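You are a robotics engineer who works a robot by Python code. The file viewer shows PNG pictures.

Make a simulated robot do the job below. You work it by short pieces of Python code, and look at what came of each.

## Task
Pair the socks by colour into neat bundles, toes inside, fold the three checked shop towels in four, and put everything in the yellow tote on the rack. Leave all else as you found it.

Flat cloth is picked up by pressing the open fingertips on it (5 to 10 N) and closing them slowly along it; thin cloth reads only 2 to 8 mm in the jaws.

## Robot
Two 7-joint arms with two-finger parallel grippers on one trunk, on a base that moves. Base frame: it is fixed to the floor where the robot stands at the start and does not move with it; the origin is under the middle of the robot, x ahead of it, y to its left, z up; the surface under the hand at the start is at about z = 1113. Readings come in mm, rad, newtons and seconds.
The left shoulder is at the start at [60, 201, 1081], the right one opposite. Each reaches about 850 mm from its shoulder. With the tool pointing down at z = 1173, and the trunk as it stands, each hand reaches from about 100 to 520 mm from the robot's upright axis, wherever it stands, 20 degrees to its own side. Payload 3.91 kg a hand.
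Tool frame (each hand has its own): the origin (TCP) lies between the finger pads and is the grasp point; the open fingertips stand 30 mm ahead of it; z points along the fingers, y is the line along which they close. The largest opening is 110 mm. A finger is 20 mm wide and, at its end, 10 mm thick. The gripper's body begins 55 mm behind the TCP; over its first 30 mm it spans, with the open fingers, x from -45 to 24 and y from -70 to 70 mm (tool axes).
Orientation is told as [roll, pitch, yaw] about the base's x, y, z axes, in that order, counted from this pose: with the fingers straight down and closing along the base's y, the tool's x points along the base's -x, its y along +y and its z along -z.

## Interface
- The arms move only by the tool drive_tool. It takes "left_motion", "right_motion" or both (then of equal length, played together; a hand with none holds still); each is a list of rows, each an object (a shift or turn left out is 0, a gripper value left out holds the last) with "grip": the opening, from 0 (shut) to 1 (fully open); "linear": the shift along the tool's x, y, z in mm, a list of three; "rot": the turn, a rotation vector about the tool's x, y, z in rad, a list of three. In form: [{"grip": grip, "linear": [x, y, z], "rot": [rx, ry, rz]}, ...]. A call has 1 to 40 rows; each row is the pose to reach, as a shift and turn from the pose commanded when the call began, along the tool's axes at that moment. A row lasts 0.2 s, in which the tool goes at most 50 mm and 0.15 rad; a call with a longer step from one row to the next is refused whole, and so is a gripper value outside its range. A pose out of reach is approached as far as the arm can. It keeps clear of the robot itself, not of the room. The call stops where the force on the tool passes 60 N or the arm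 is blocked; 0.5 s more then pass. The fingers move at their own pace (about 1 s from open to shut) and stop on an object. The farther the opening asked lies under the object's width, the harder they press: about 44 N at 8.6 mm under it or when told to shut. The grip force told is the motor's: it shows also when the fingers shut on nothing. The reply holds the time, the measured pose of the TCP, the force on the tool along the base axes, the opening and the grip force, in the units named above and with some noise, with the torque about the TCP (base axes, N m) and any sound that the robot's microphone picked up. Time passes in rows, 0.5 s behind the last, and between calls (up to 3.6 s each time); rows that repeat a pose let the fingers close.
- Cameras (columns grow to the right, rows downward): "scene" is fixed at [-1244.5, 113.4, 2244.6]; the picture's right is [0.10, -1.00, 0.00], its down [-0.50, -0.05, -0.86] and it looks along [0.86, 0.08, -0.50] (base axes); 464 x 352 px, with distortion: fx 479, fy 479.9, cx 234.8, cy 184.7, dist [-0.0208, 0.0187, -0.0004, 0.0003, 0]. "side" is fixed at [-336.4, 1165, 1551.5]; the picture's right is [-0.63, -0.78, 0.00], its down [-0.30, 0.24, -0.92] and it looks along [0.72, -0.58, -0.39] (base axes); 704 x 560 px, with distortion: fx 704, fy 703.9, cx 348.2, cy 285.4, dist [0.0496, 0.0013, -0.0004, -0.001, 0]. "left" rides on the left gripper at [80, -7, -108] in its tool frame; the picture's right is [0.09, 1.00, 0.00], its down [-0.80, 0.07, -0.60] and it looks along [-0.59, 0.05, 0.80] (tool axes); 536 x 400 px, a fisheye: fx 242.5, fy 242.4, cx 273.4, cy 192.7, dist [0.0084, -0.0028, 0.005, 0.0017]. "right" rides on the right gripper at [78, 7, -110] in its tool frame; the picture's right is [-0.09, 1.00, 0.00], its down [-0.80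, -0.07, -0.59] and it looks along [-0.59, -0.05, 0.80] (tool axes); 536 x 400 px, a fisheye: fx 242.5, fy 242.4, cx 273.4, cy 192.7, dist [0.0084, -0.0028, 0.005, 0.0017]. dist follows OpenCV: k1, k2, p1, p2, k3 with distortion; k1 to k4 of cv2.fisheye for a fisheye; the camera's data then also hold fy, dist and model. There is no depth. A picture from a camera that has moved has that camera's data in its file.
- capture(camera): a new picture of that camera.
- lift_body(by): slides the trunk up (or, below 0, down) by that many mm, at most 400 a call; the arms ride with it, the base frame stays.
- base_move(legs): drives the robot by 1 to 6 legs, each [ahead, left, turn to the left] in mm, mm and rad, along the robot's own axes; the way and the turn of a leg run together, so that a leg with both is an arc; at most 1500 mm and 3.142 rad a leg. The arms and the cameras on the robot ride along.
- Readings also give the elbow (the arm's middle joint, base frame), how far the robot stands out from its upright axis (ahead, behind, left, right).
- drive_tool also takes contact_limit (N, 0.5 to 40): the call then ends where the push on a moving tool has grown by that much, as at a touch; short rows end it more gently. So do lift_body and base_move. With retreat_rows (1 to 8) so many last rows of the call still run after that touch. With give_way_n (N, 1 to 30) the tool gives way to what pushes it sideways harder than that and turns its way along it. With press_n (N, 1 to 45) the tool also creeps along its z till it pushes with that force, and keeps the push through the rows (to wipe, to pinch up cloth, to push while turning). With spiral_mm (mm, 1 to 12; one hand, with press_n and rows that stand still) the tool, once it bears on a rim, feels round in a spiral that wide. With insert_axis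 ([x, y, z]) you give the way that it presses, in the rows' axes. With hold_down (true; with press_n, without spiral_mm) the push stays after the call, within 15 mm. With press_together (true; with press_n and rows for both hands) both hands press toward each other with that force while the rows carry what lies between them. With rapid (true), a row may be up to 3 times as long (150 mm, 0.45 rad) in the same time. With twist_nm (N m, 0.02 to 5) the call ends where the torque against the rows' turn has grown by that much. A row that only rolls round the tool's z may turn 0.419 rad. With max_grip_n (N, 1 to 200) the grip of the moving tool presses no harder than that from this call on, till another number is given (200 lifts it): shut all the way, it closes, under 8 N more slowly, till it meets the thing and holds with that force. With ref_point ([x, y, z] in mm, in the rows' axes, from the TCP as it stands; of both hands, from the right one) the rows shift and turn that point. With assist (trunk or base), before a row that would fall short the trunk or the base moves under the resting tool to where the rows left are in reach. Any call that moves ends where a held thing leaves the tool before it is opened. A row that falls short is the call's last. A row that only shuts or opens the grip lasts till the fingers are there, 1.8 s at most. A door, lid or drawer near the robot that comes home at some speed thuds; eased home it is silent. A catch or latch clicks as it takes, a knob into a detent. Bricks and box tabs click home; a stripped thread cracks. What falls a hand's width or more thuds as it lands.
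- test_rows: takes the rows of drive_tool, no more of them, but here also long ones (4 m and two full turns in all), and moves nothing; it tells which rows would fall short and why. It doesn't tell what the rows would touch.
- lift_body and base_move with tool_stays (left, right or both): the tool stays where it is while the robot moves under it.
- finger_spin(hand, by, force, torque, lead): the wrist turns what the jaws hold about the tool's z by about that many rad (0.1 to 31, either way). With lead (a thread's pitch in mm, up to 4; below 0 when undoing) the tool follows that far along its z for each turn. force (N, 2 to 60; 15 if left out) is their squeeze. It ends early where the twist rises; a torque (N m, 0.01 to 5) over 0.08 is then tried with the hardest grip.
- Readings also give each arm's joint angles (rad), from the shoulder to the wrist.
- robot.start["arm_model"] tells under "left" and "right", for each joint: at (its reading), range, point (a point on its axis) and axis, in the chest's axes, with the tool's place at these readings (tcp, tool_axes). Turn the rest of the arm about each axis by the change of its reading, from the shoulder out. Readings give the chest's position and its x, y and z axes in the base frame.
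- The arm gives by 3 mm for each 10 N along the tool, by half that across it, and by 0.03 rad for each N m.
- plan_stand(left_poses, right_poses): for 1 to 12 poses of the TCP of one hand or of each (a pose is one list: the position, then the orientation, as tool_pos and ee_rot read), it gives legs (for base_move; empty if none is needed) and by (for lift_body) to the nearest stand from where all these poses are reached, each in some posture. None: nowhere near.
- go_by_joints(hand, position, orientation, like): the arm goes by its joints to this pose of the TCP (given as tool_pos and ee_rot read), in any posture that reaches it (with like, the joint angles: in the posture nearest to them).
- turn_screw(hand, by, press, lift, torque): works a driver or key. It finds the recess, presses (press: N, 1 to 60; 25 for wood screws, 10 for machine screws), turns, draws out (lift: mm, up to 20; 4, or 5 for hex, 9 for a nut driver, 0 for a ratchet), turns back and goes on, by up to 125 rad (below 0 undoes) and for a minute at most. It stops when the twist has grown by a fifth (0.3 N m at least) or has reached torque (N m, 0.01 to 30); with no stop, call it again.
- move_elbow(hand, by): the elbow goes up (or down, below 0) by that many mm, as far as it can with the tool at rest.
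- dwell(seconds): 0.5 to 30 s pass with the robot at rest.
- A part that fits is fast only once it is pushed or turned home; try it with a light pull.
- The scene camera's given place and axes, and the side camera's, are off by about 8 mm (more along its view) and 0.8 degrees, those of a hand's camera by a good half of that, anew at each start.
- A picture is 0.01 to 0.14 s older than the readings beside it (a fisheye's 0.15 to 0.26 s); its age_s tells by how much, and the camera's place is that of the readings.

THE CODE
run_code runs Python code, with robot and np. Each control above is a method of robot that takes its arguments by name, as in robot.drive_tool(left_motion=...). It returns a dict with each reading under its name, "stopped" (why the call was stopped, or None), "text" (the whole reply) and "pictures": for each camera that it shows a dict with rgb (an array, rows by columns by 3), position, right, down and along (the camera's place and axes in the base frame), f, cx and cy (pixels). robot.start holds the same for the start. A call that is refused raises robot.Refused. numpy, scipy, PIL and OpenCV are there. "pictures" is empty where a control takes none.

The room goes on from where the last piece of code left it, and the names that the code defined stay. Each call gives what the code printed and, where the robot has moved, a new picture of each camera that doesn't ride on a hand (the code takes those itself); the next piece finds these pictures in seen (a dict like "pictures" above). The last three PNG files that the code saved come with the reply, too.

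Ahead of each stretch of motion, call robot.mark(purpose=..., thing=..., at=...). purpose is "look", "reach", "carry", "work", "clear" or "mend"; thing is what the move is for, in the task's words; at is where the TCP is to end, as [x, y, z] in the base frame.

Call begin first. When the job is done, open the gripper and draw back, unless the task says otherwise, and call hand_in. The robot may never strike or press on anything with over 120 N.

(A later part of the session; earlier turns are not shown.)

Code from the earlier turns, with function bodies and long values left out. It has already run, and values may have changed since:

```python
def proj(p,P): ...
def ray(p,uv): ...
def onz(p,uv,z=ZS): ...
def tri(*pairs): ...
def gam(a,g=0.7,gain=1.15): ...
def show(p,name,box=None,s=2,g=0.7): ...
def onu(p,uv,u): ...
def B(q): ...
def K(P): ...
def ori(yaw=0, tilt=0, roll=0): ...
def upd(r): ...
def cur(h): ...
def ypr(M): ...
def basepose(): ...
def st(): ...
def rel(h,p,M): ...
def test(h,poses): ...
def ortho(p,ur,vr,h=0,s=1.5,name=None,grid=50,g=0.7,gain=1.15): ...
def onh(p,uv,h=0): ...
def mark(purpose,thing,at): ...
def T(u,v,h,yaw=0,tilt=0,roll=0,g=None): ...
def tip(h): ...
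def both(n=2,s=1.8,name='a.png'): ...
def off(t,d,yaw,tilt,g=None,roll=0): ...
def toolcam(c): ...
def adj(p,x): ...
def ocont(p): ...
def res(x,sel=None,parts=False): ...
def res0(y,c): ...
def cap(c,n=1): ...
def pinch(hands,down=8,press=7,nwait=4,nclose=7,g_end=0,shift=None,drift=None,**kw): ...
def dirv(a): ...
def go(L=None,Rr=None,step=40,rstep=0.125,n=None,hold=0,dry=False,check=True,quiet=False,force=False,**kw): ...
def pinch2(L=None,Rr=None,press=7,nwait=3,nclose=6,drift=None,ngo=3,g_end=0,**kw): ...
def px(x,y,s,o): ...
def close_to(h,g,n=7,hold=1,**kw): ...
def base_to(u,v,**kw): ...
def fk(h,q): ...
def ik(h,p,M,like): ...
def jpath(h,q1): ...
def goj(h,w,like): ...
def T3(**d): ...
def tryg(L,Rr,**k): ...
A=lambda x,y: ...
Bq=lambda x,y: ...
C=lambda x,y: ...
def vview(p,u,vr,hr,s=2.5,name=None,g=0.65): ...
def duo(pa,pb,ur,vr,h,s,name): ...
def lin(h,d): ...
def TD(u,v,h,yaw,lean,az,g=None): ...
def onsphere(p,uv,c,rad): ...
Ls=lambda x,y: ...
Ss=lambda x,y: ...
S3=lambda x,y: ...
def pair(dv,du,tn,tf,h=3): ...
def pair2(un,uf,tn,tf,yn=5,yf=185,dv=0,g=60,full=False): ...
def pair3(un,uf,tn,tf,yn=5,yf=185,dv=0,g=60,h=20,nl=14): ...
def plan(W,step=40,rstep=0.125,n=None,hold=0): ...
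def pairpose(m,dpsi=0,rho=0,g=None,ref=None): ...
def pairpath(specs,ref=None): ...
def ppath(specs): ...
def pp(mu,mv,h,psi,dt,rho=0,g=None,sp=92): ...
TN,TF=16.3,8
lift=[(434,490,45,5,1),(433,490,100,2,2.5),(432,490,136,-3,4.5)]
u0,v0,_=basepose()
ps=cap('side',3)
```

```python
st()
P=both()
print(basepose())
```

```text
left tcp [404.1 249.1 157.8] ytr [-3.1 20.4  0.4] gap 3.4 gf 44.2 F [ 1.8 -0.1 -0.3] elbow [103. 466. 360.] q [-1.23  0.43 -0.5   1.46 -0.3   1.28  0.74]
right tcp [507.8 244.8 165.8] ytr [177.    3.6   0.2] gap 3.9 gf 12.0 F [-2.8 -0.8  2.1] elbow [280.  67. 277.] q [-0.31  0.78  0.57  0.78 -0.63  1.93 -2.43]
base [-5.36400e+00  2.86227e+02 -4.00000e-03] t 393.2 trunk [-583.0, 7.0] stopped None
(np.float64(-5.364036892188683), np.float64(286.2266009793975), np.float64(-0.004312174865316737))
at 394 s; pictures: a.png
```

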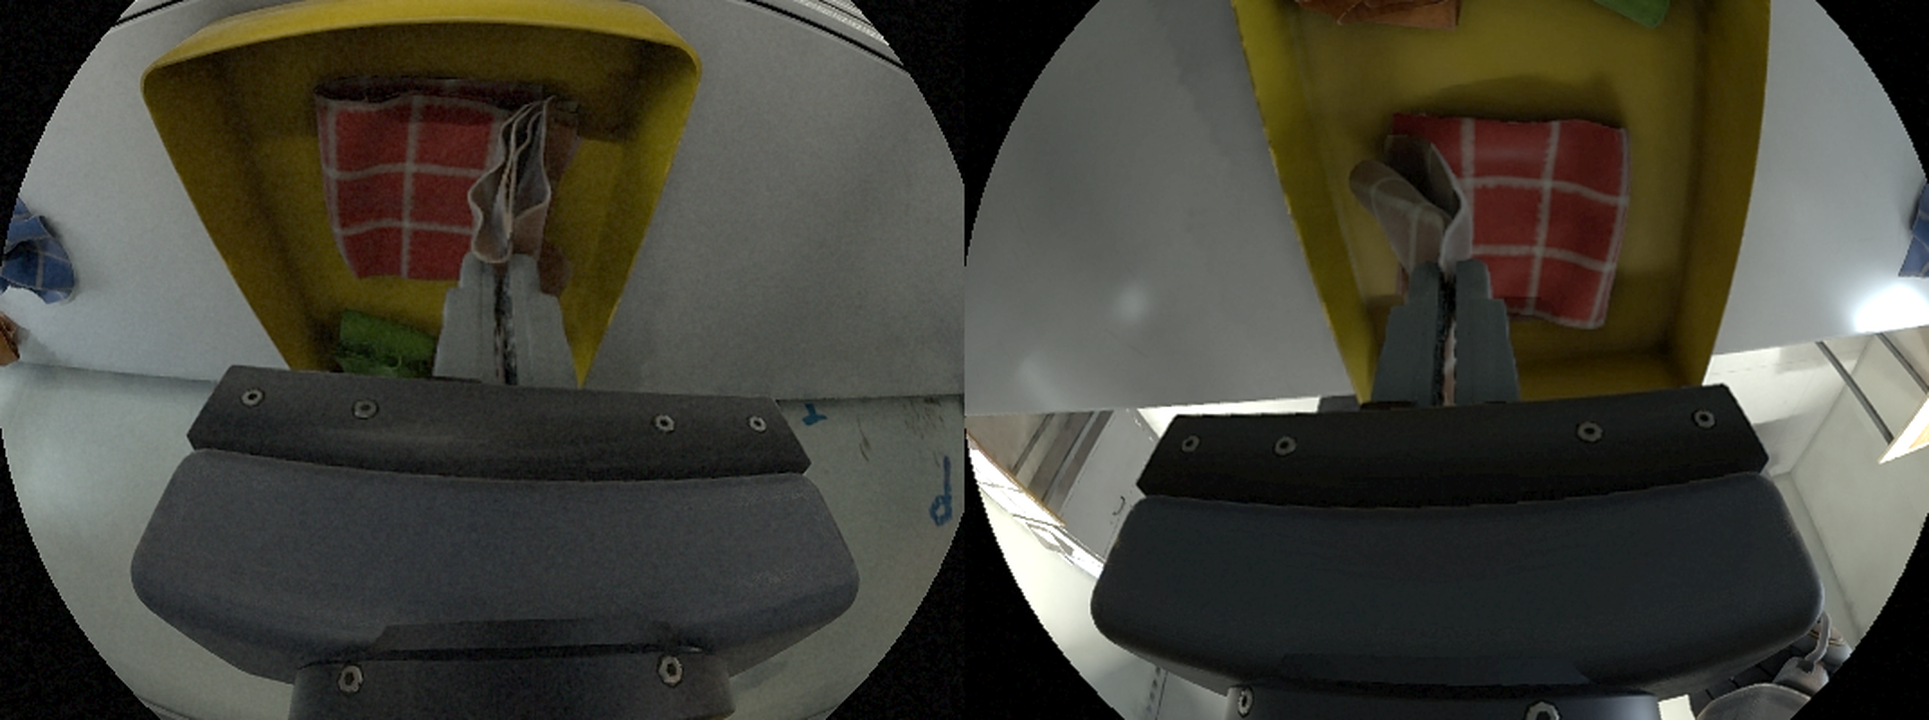

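```python
specs=[(460,220,118,-4,4,5),(460,192,92,-5,3,10),(460,170,66,-5,2,15),(460,158,48,-5,2,16)]
print(tryg(*ppath(specs)))
specs2=[(460,215,115,-4,4,5),(460,185,88,-5,3,10),(460,163,62,-5,2,15),(460,150,46,-5,2,16),(460,135,70,-5,2,14),(460,135,110,-5,2,8)]
print(tryg(*ppath(specs2)))
show(P['left'],'b.png',(200,20,400,200),5,0.6)
show(P['right'],'c.png',(170,40,400,200),5,0.6)
```

```text
OK
OK
at 394 s; pictures: scene, side, b.png, c.png
```

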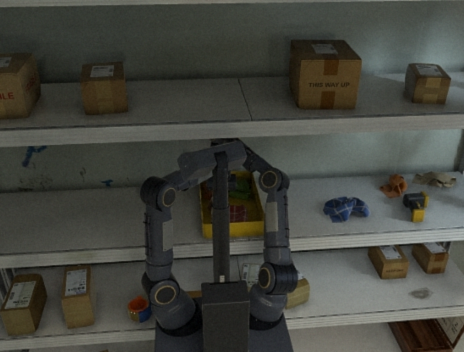

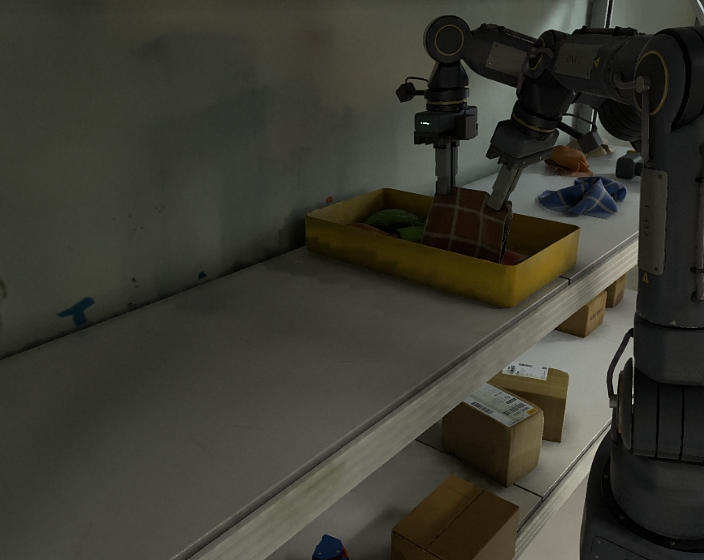

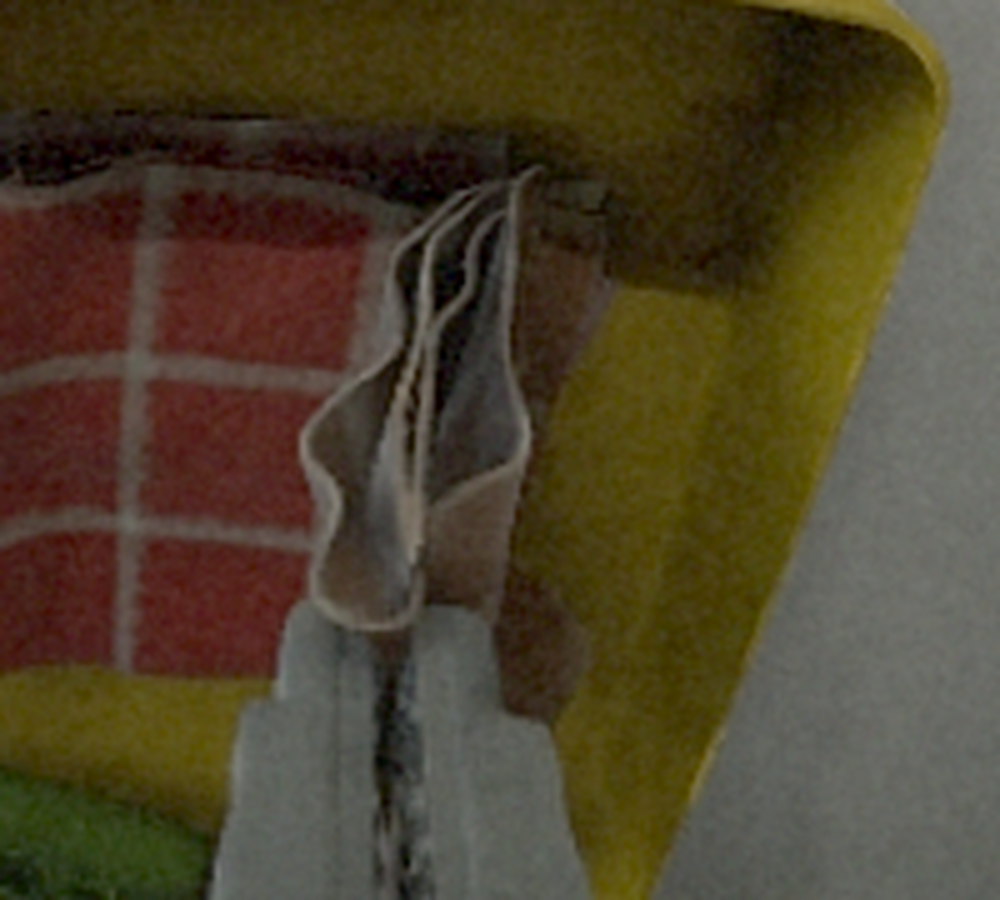

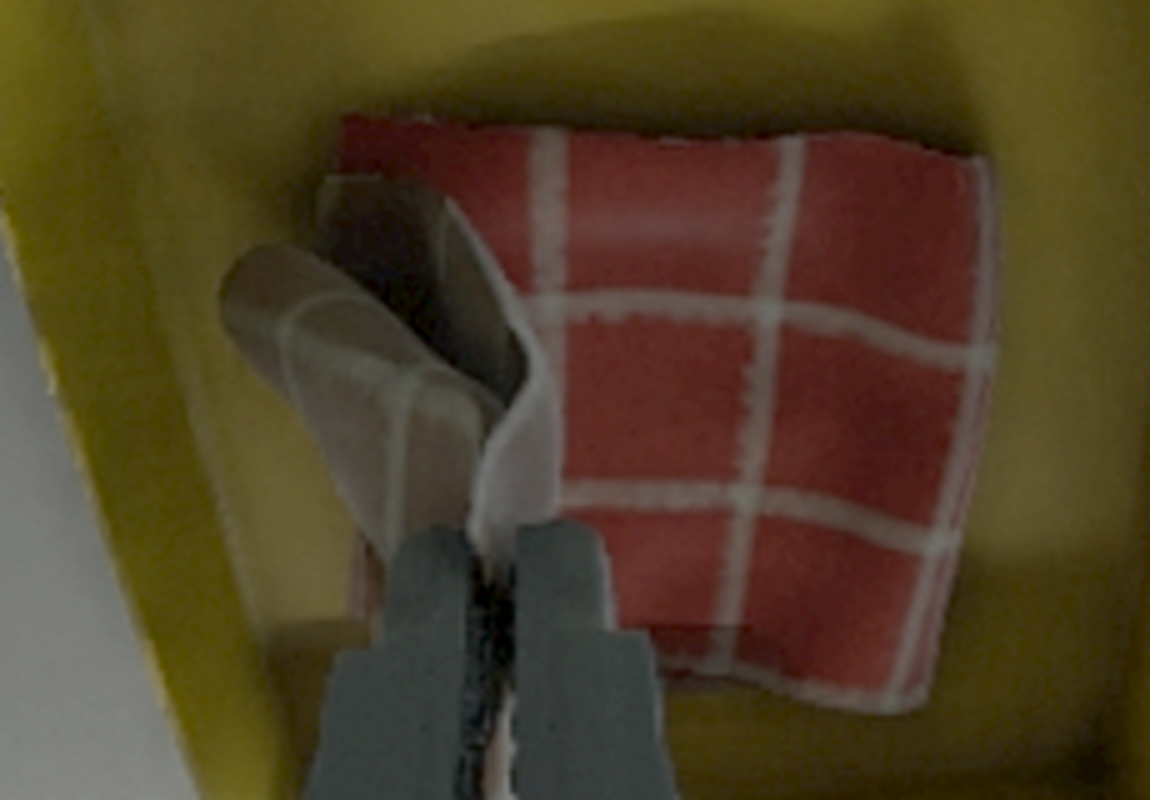

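```python
mark('carry','brown checked towel',(460,155,78))
r=go(*ppath([(460,215,115,-4,4,5),(460,185,88,-5,3,10),(460,165,64,-5,2,14)]),step=18)
P=both()
show(P['left'],'b.png',(150,20,420,220),4,0.6)
show(P['right'],'c.png',(130,20,400,220),4,0.6)
```

```text
left tcp [404.7 162.2  90.5] ytr [-4.9 18.2 13.8] gap 3.4 gf 44.1 F [ 1.4  0.2 -0.4] elbow [131. 350. 326.] q [-1.25  0.8  -0.46  1.25 -0.3   1.38  0.87]
right tcp [507.9 153.3  94. ] ytr [175.1   6.  -14.1] gap 3.9 gf 11.1 F [-2.7 -0.6  2.1] elbow [244. -38. 279.] q [ 0.13  0.6   0.64  1.19 -0.4   1.57 -2.57]
base [-5.34300e+00  2.86324e+02 -4.00000e-03] t 396.2 trunk [-583.0, 7.0] stopped None
at 396 s; pictures: scene, side, a.png, b.png, c.png
```

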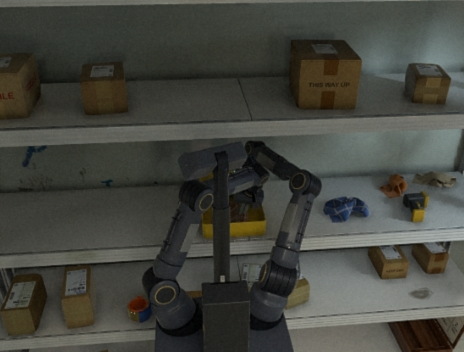

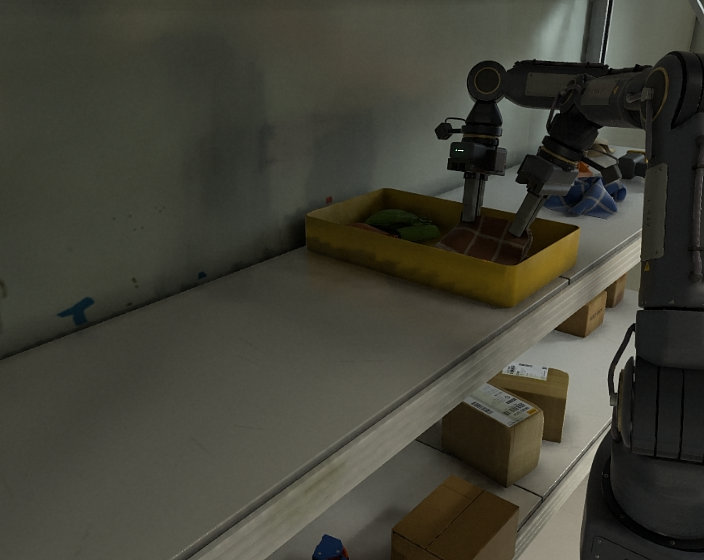

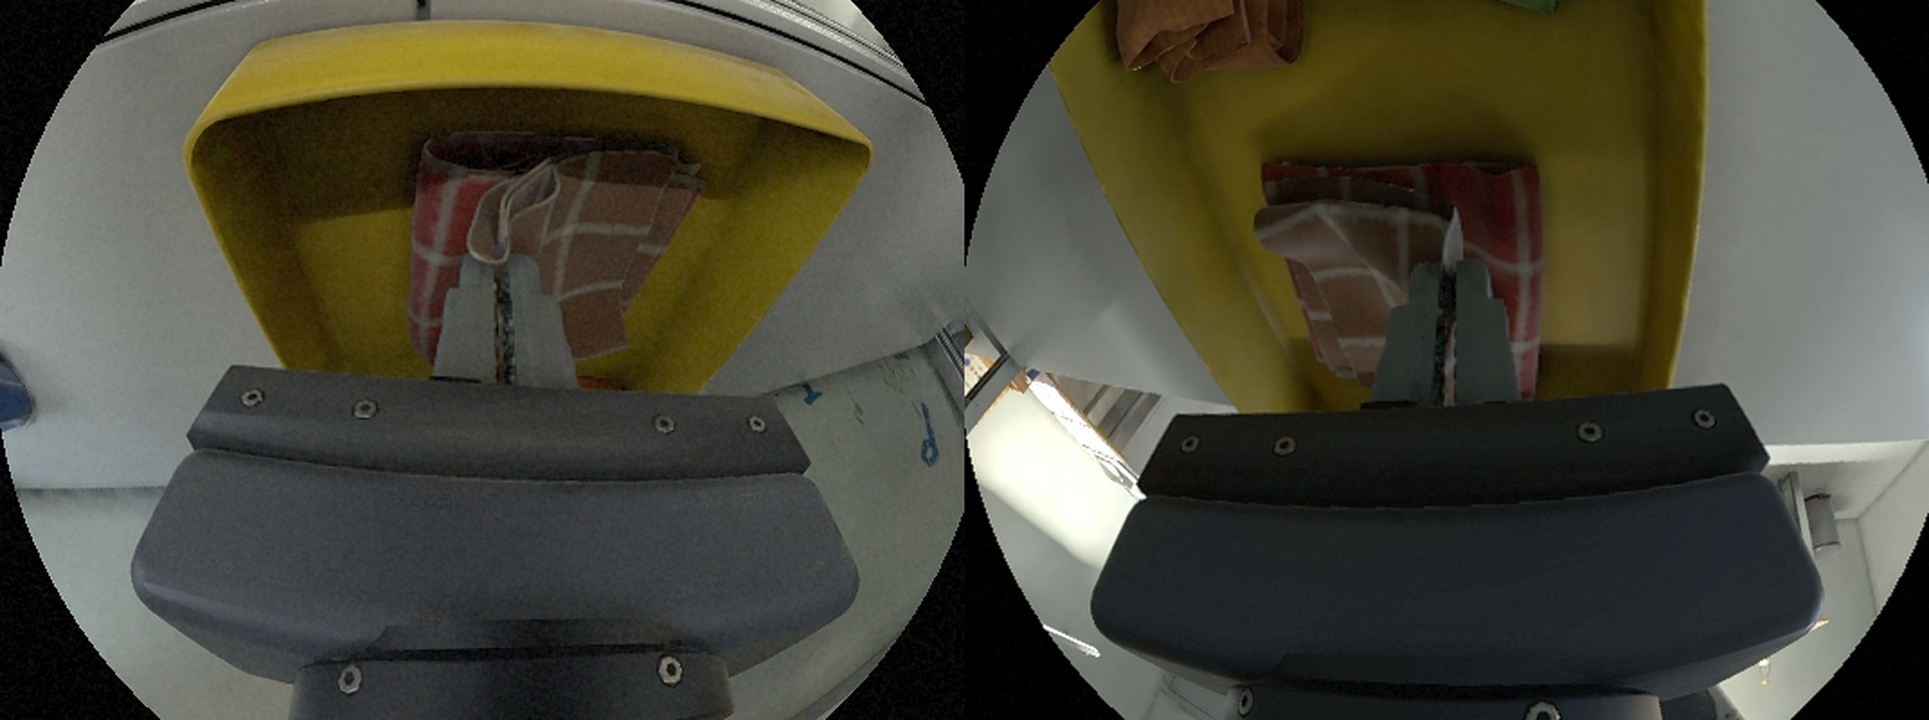

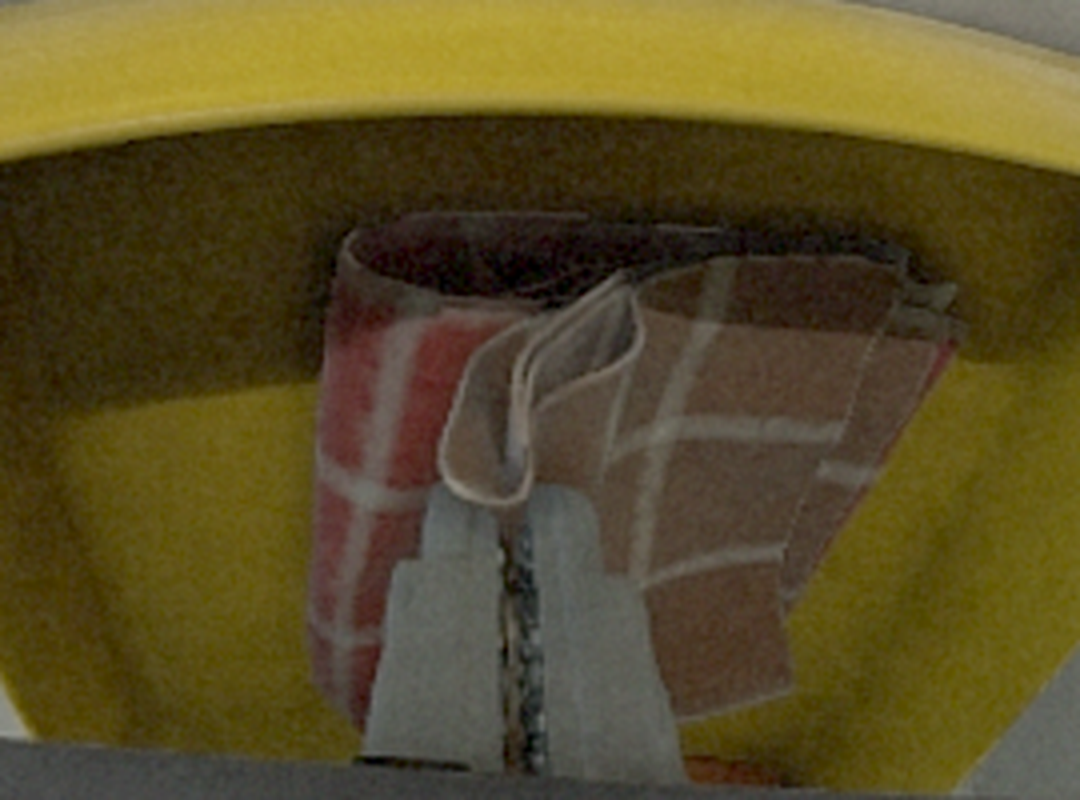

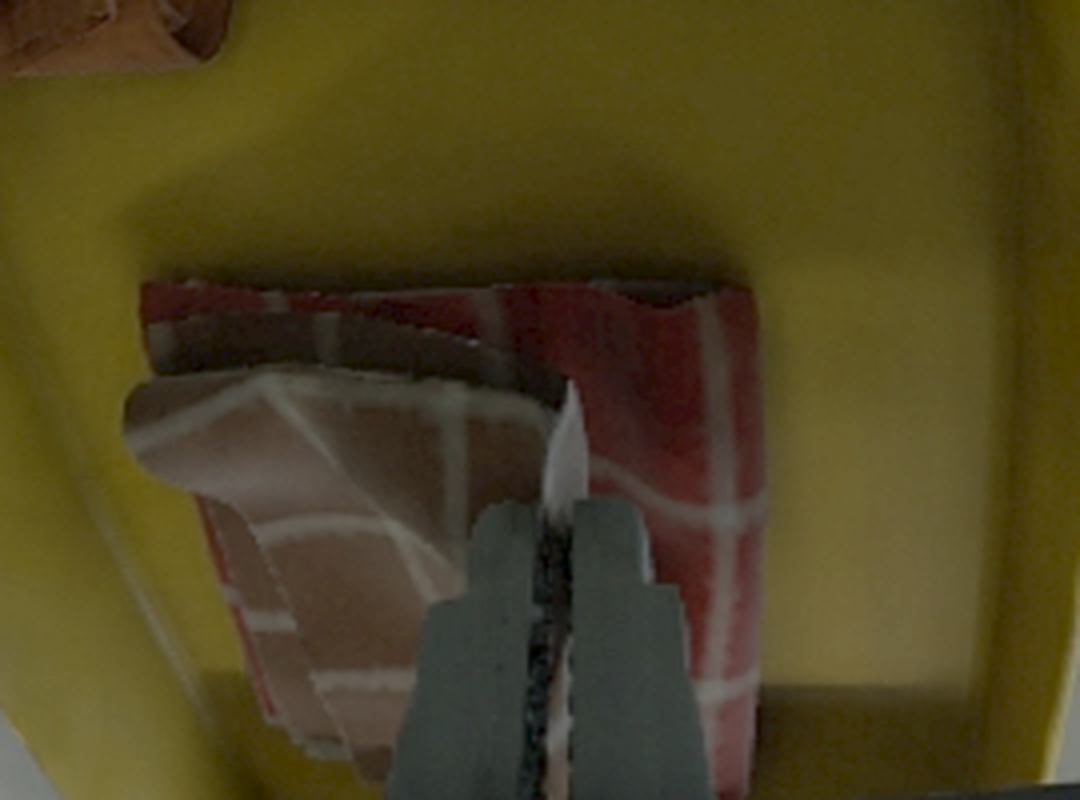

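```python
r=go(*ppath([(460,155,48,-5,2,16)]),step=12,quiet=True)
mark('clear','brown checked towel',(460,138,140))
specs=[(460,154,48,-5,2,16,14),(460,148,52,-5,2,16,22),(460,140,66,-5,2,15,30),(460,138,90,-5,2,10,30),(460,150,118,-5,2,4,30)]
print(tryg(*ppath(specs),step=10))
r=go(*ppath(specs),step=10)
P=both()
duo(P['left'],P['right'],(340,600),(80,340),35,3,'b.png')
```

```text
OK
left tcp [404.8 153.  145.8] ytr [-4.8 18.5  4.4] gap 30.4 gf 0.1 F [-0.1  0.1 -0.1] elbow [131. 379. 337.] q [-1.22  0.71 -0.42  1.17 -0.24  1.4   0.8 ]
right tcp [509.3 143.1 148.3] ytr [174.9   5.8  -4.5] gap 29.9 gf 0.2 F [-1.3 -0.8  2.1] elbow [253.  -8. 284.] q [-0.02  0.63  0.6   0.97 -0.52  1.83 -2.56]
base [-5.34300e+00  2.86324e+02 -4.00000e-03] t 400.3 trunk [-583.0, 7.0] stopped None
at 400 s; pictures: scene, side, a.png, b.png
```

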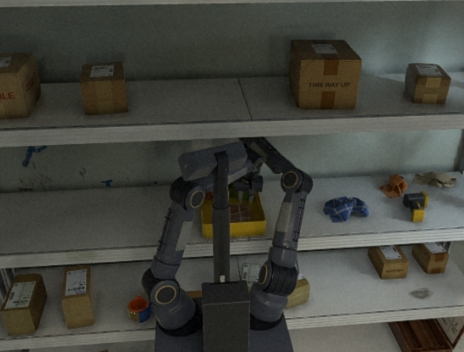

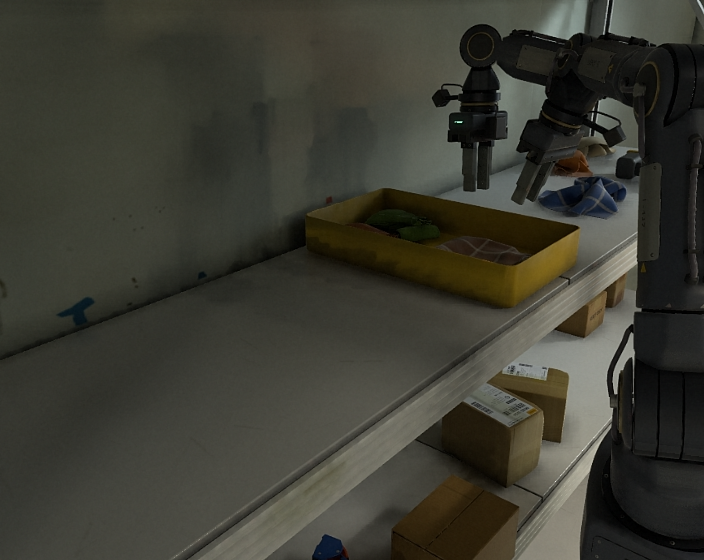

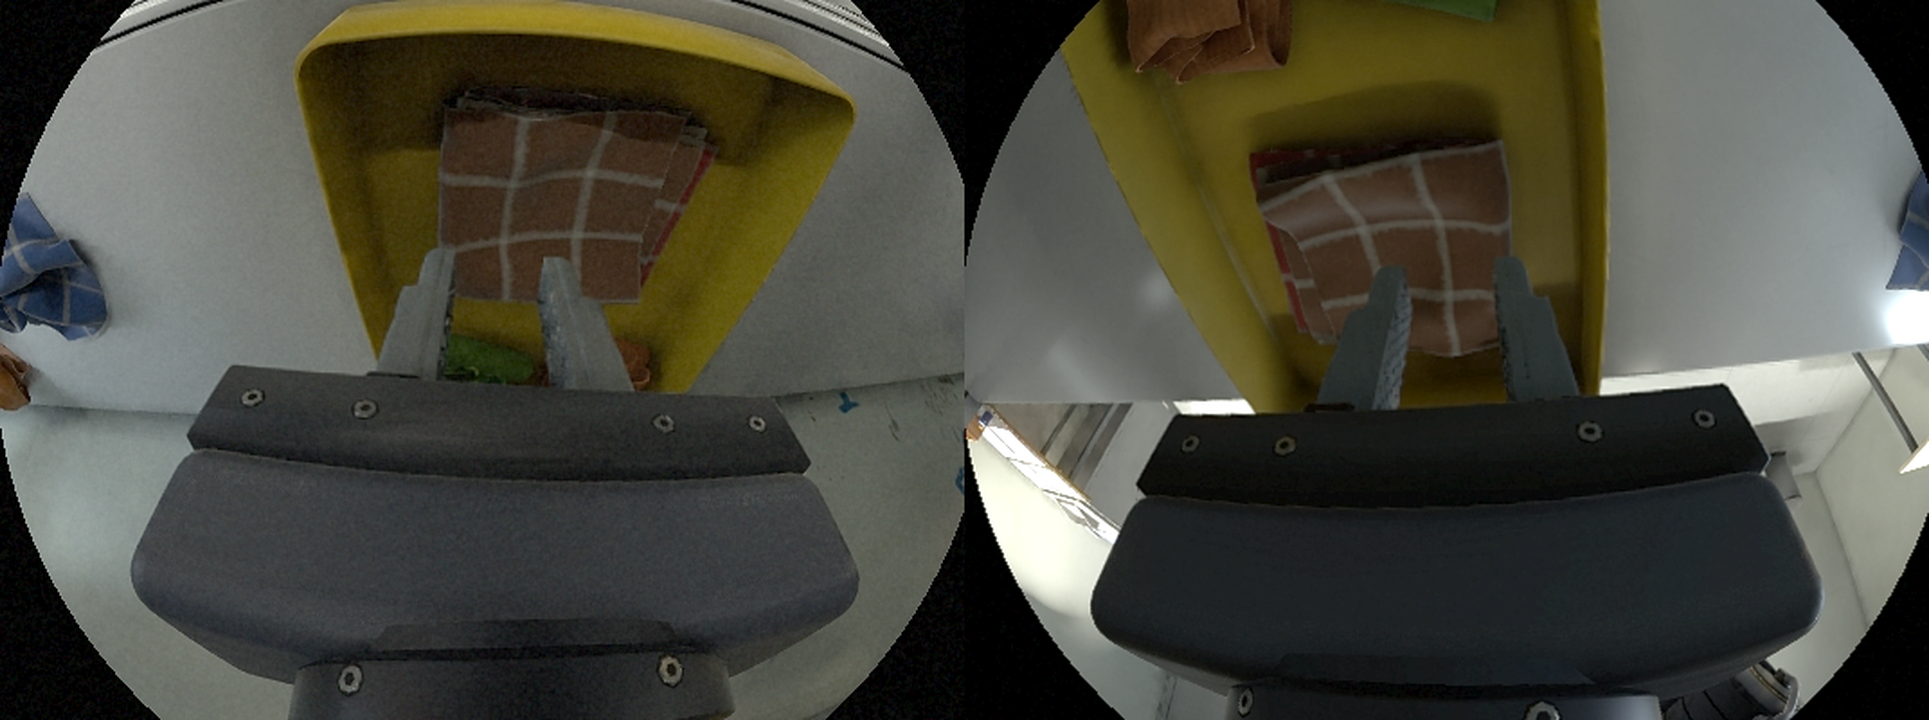

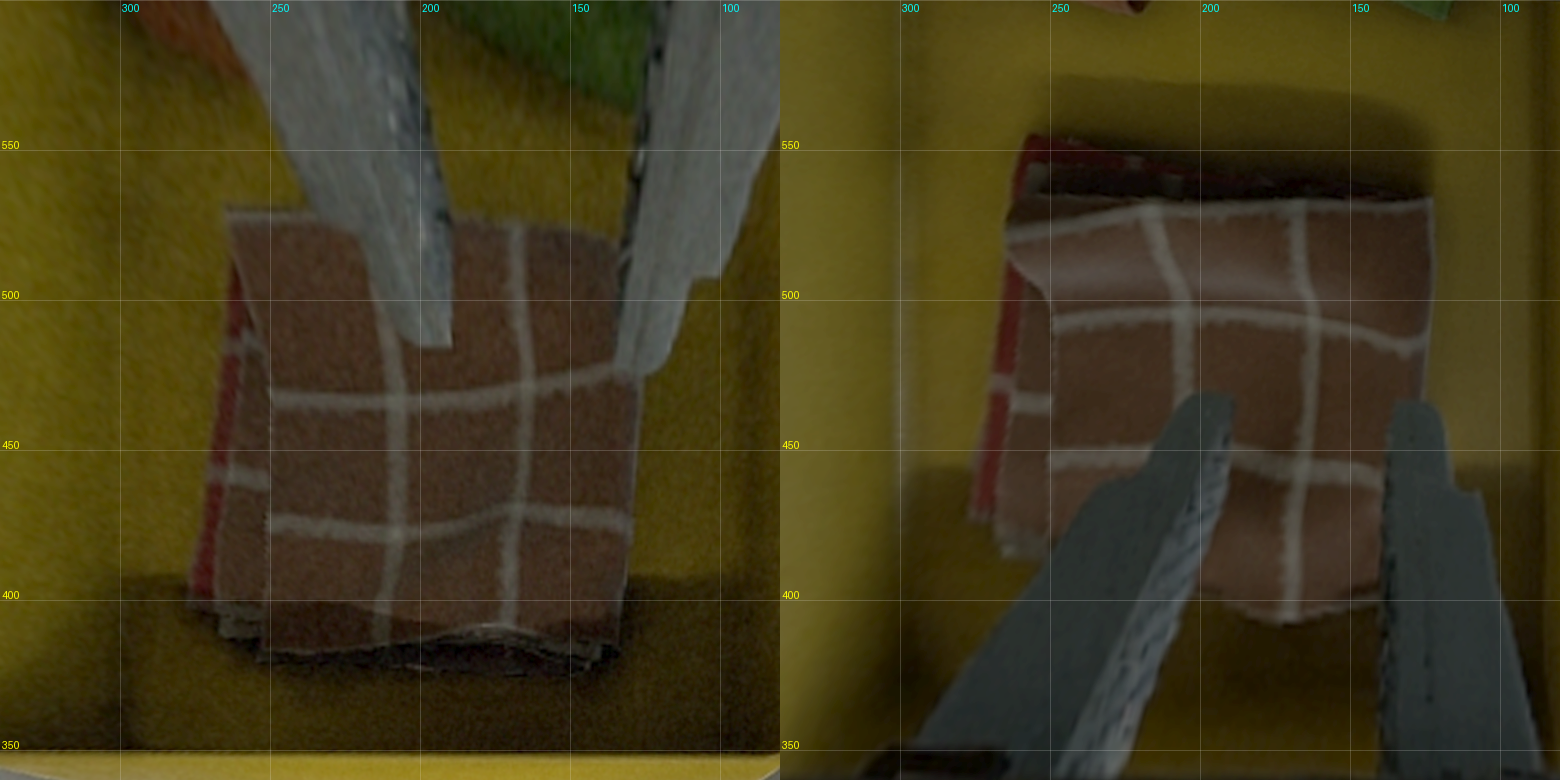

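```python
ps=cap('side',6); pc=cap('scene',6); pl=cap('left',4)
show(ps,'a.png',(520,140,660,240),9,0.6)
show(pc,'b.png',(305,165,465,240),8,0.6)
ortho(pl,(330,640),(-450,-120),h=15,s=3,name='c.png')
```

```text
at 400 s; pictures: a.png, b.png, c.png
```

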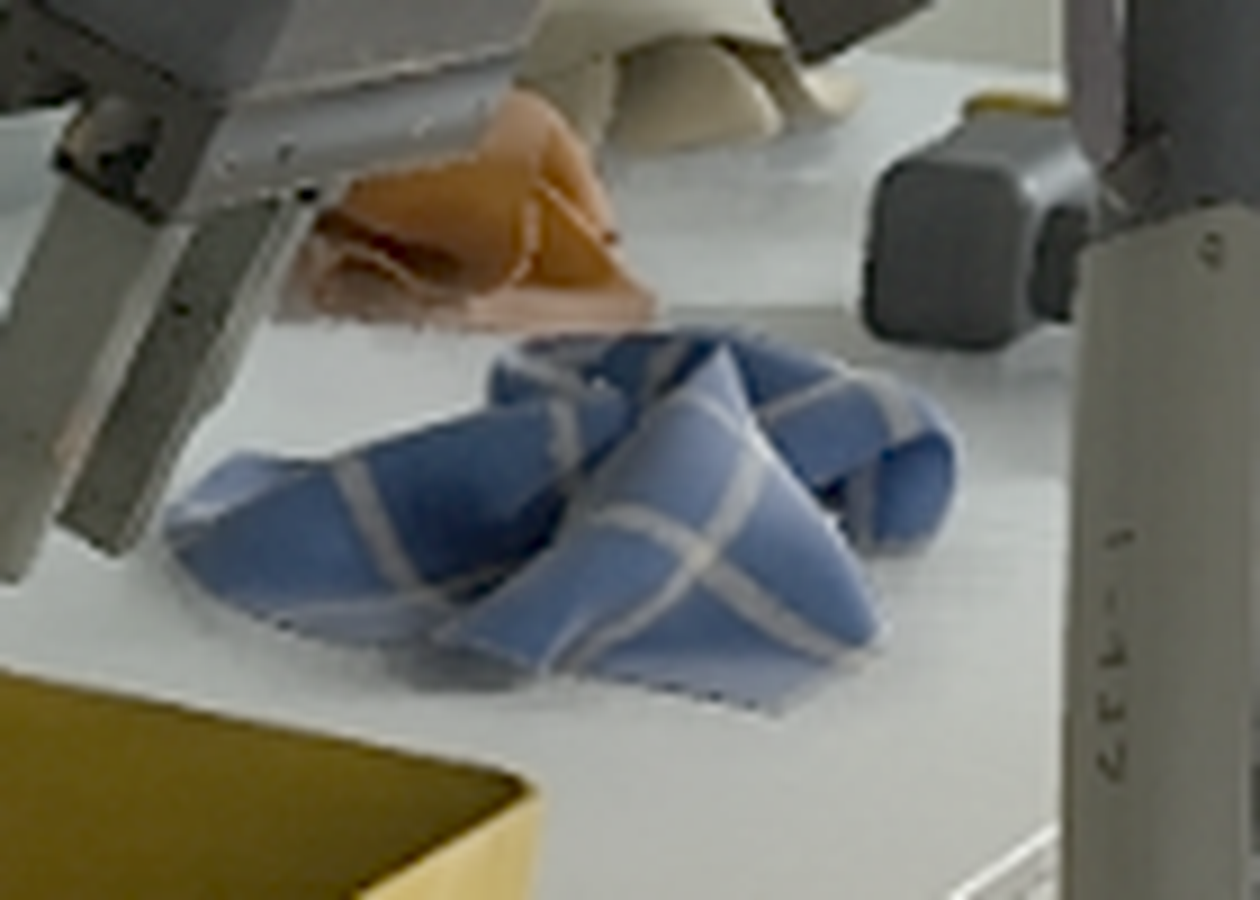

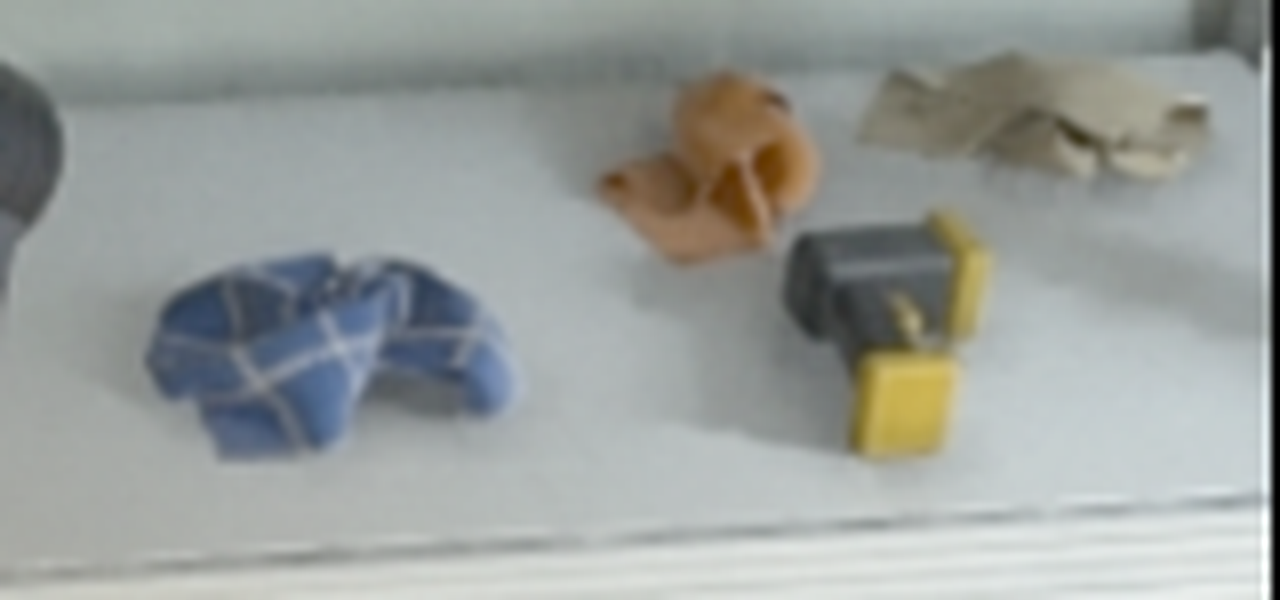

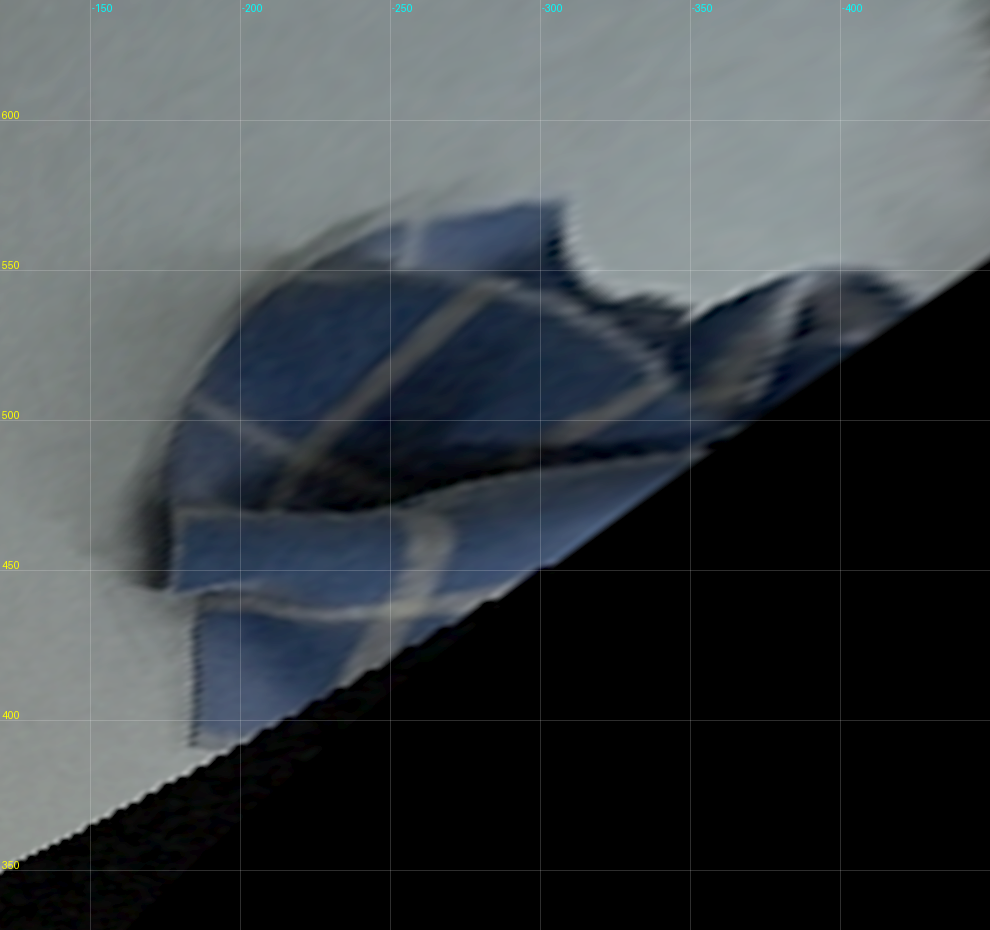

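```python
mark('reach','blue checked towel',(460,-320,148))
r=base_to(-8,-180)
st()
P=both(n=3)
duo(P['left'],P['right'],(340,620),(-430,-150),10,3,'b.png')
```

```text
base [-1.63600e+00 -1.85854e+02  6.00000e-03] None
left tcp [ 405.5 -313.3  146.1] ytr [-4.4 18.4  4. ] gap 30.4 gf 0.0 F [-0.1 -0.3 -0.1] elbow [131. -87. 338.] q [-1.22  0.71 -0.42  1.17 -0.24  1.4   0.8 ]
right tcp [ 510.2 -322.7  148.3] ytr [175.1   5.8  -4.6] gap 29.9 gf 0.0 F [-1.2 -1.   2.1] elbow [ 255. -475.  284.] q [-0.02  0.63  0.6   0.97 -0.52  1.83 -2.56]
base [-1.63600e+00 -1.85854e+02  6.00000e-03] t 403.5 trunk [-583.0, 7.0] stopped None
at 403 s; pictures: scene, side, a.png, b.png
```

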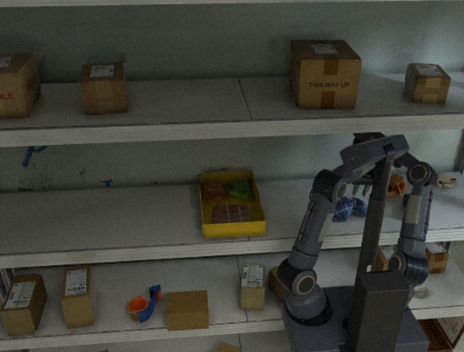

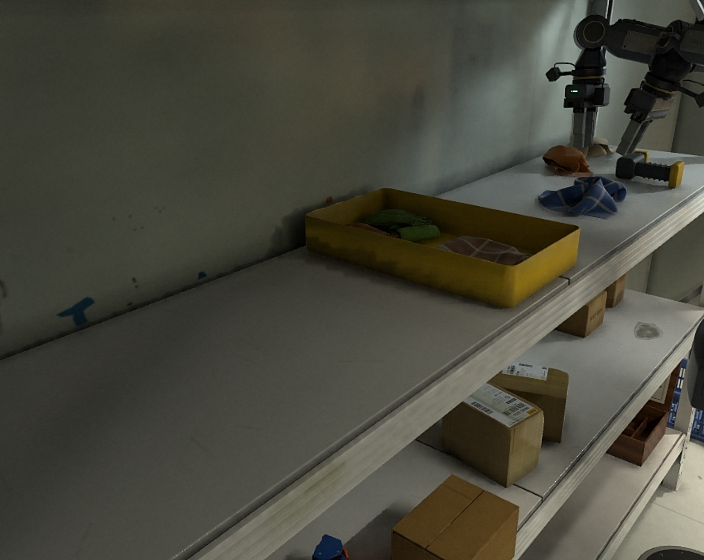

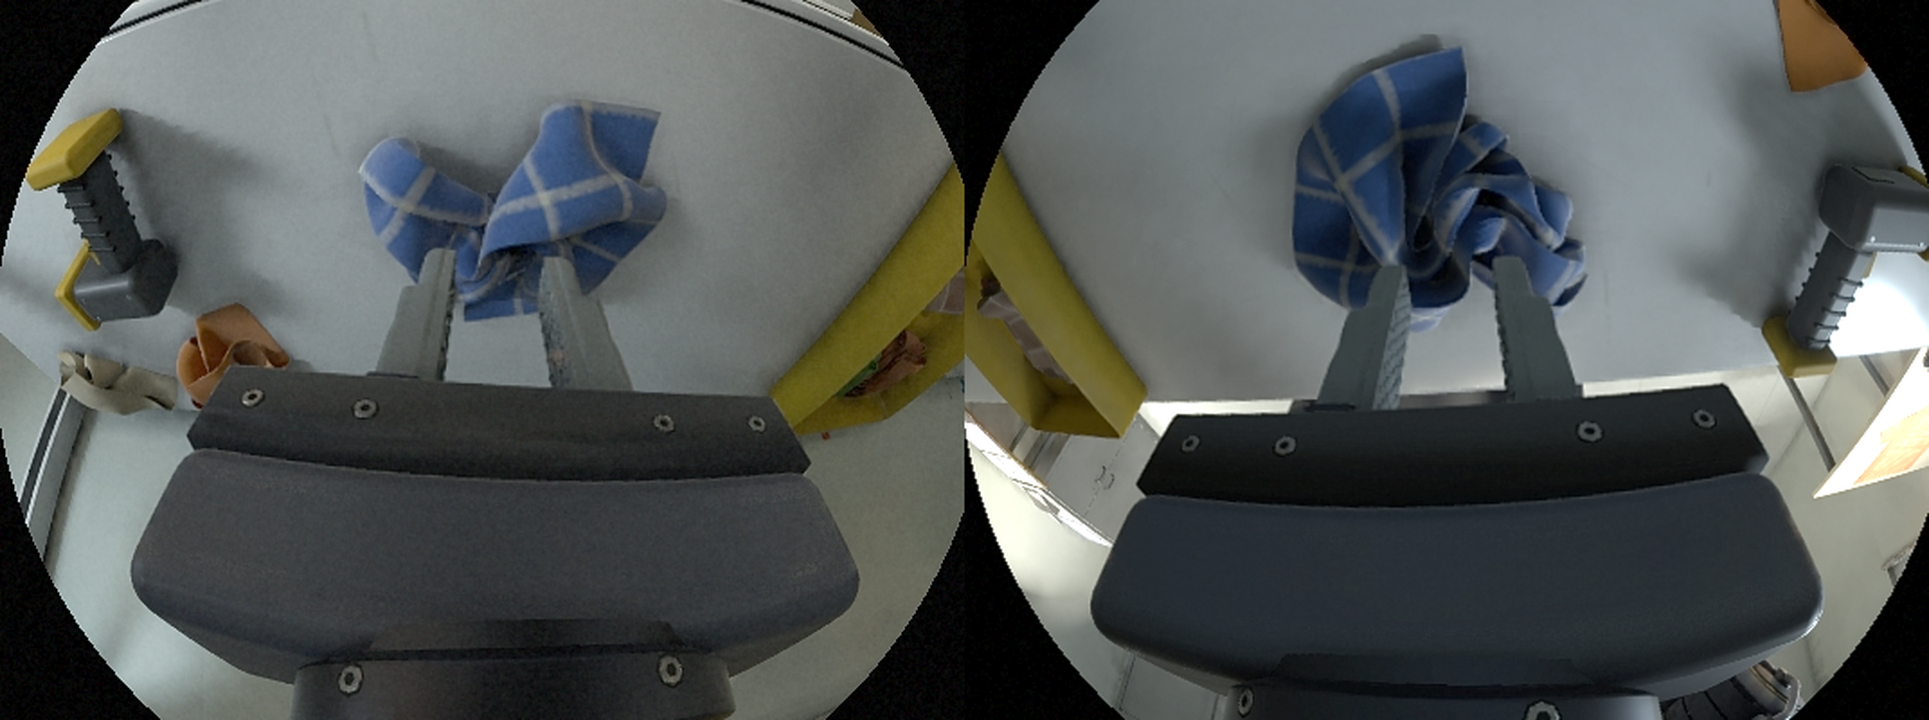

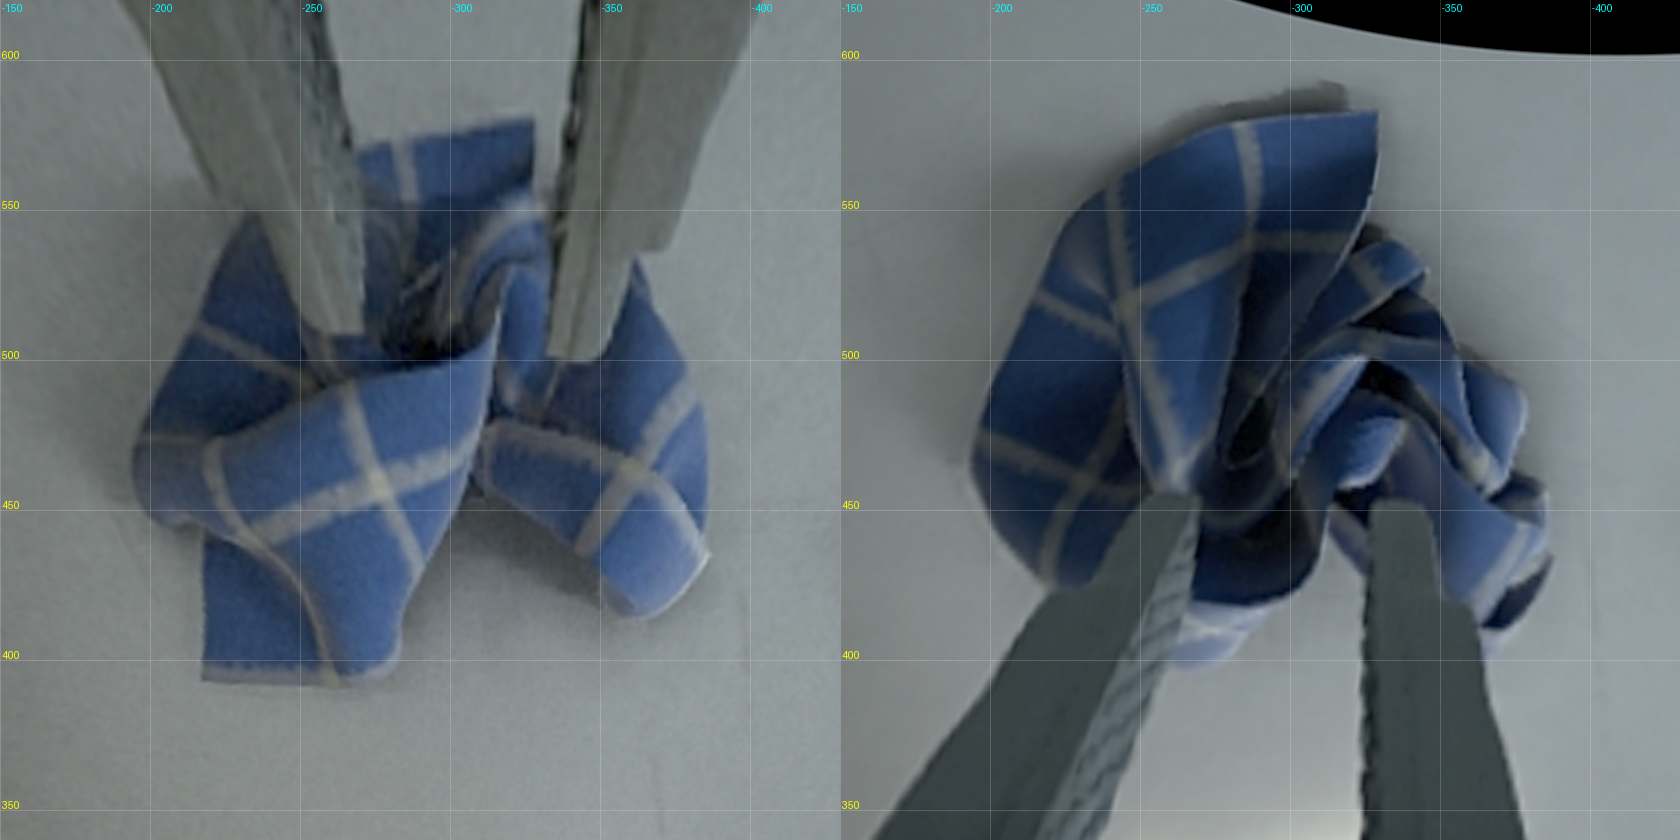

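```python
pl=cap('left',6); pr=cap('right',6); ps=cap('side',8)
show(pl,'a.png',(190,40,390,190),7,0.7)
show(pr,'b.png',(170,10,360,190),7,0.7)
show(ps,'c.png',(530,165,640,225),12,0.7)
```

```text
at 403 s; pictures: a.png, b.png, c.png
```

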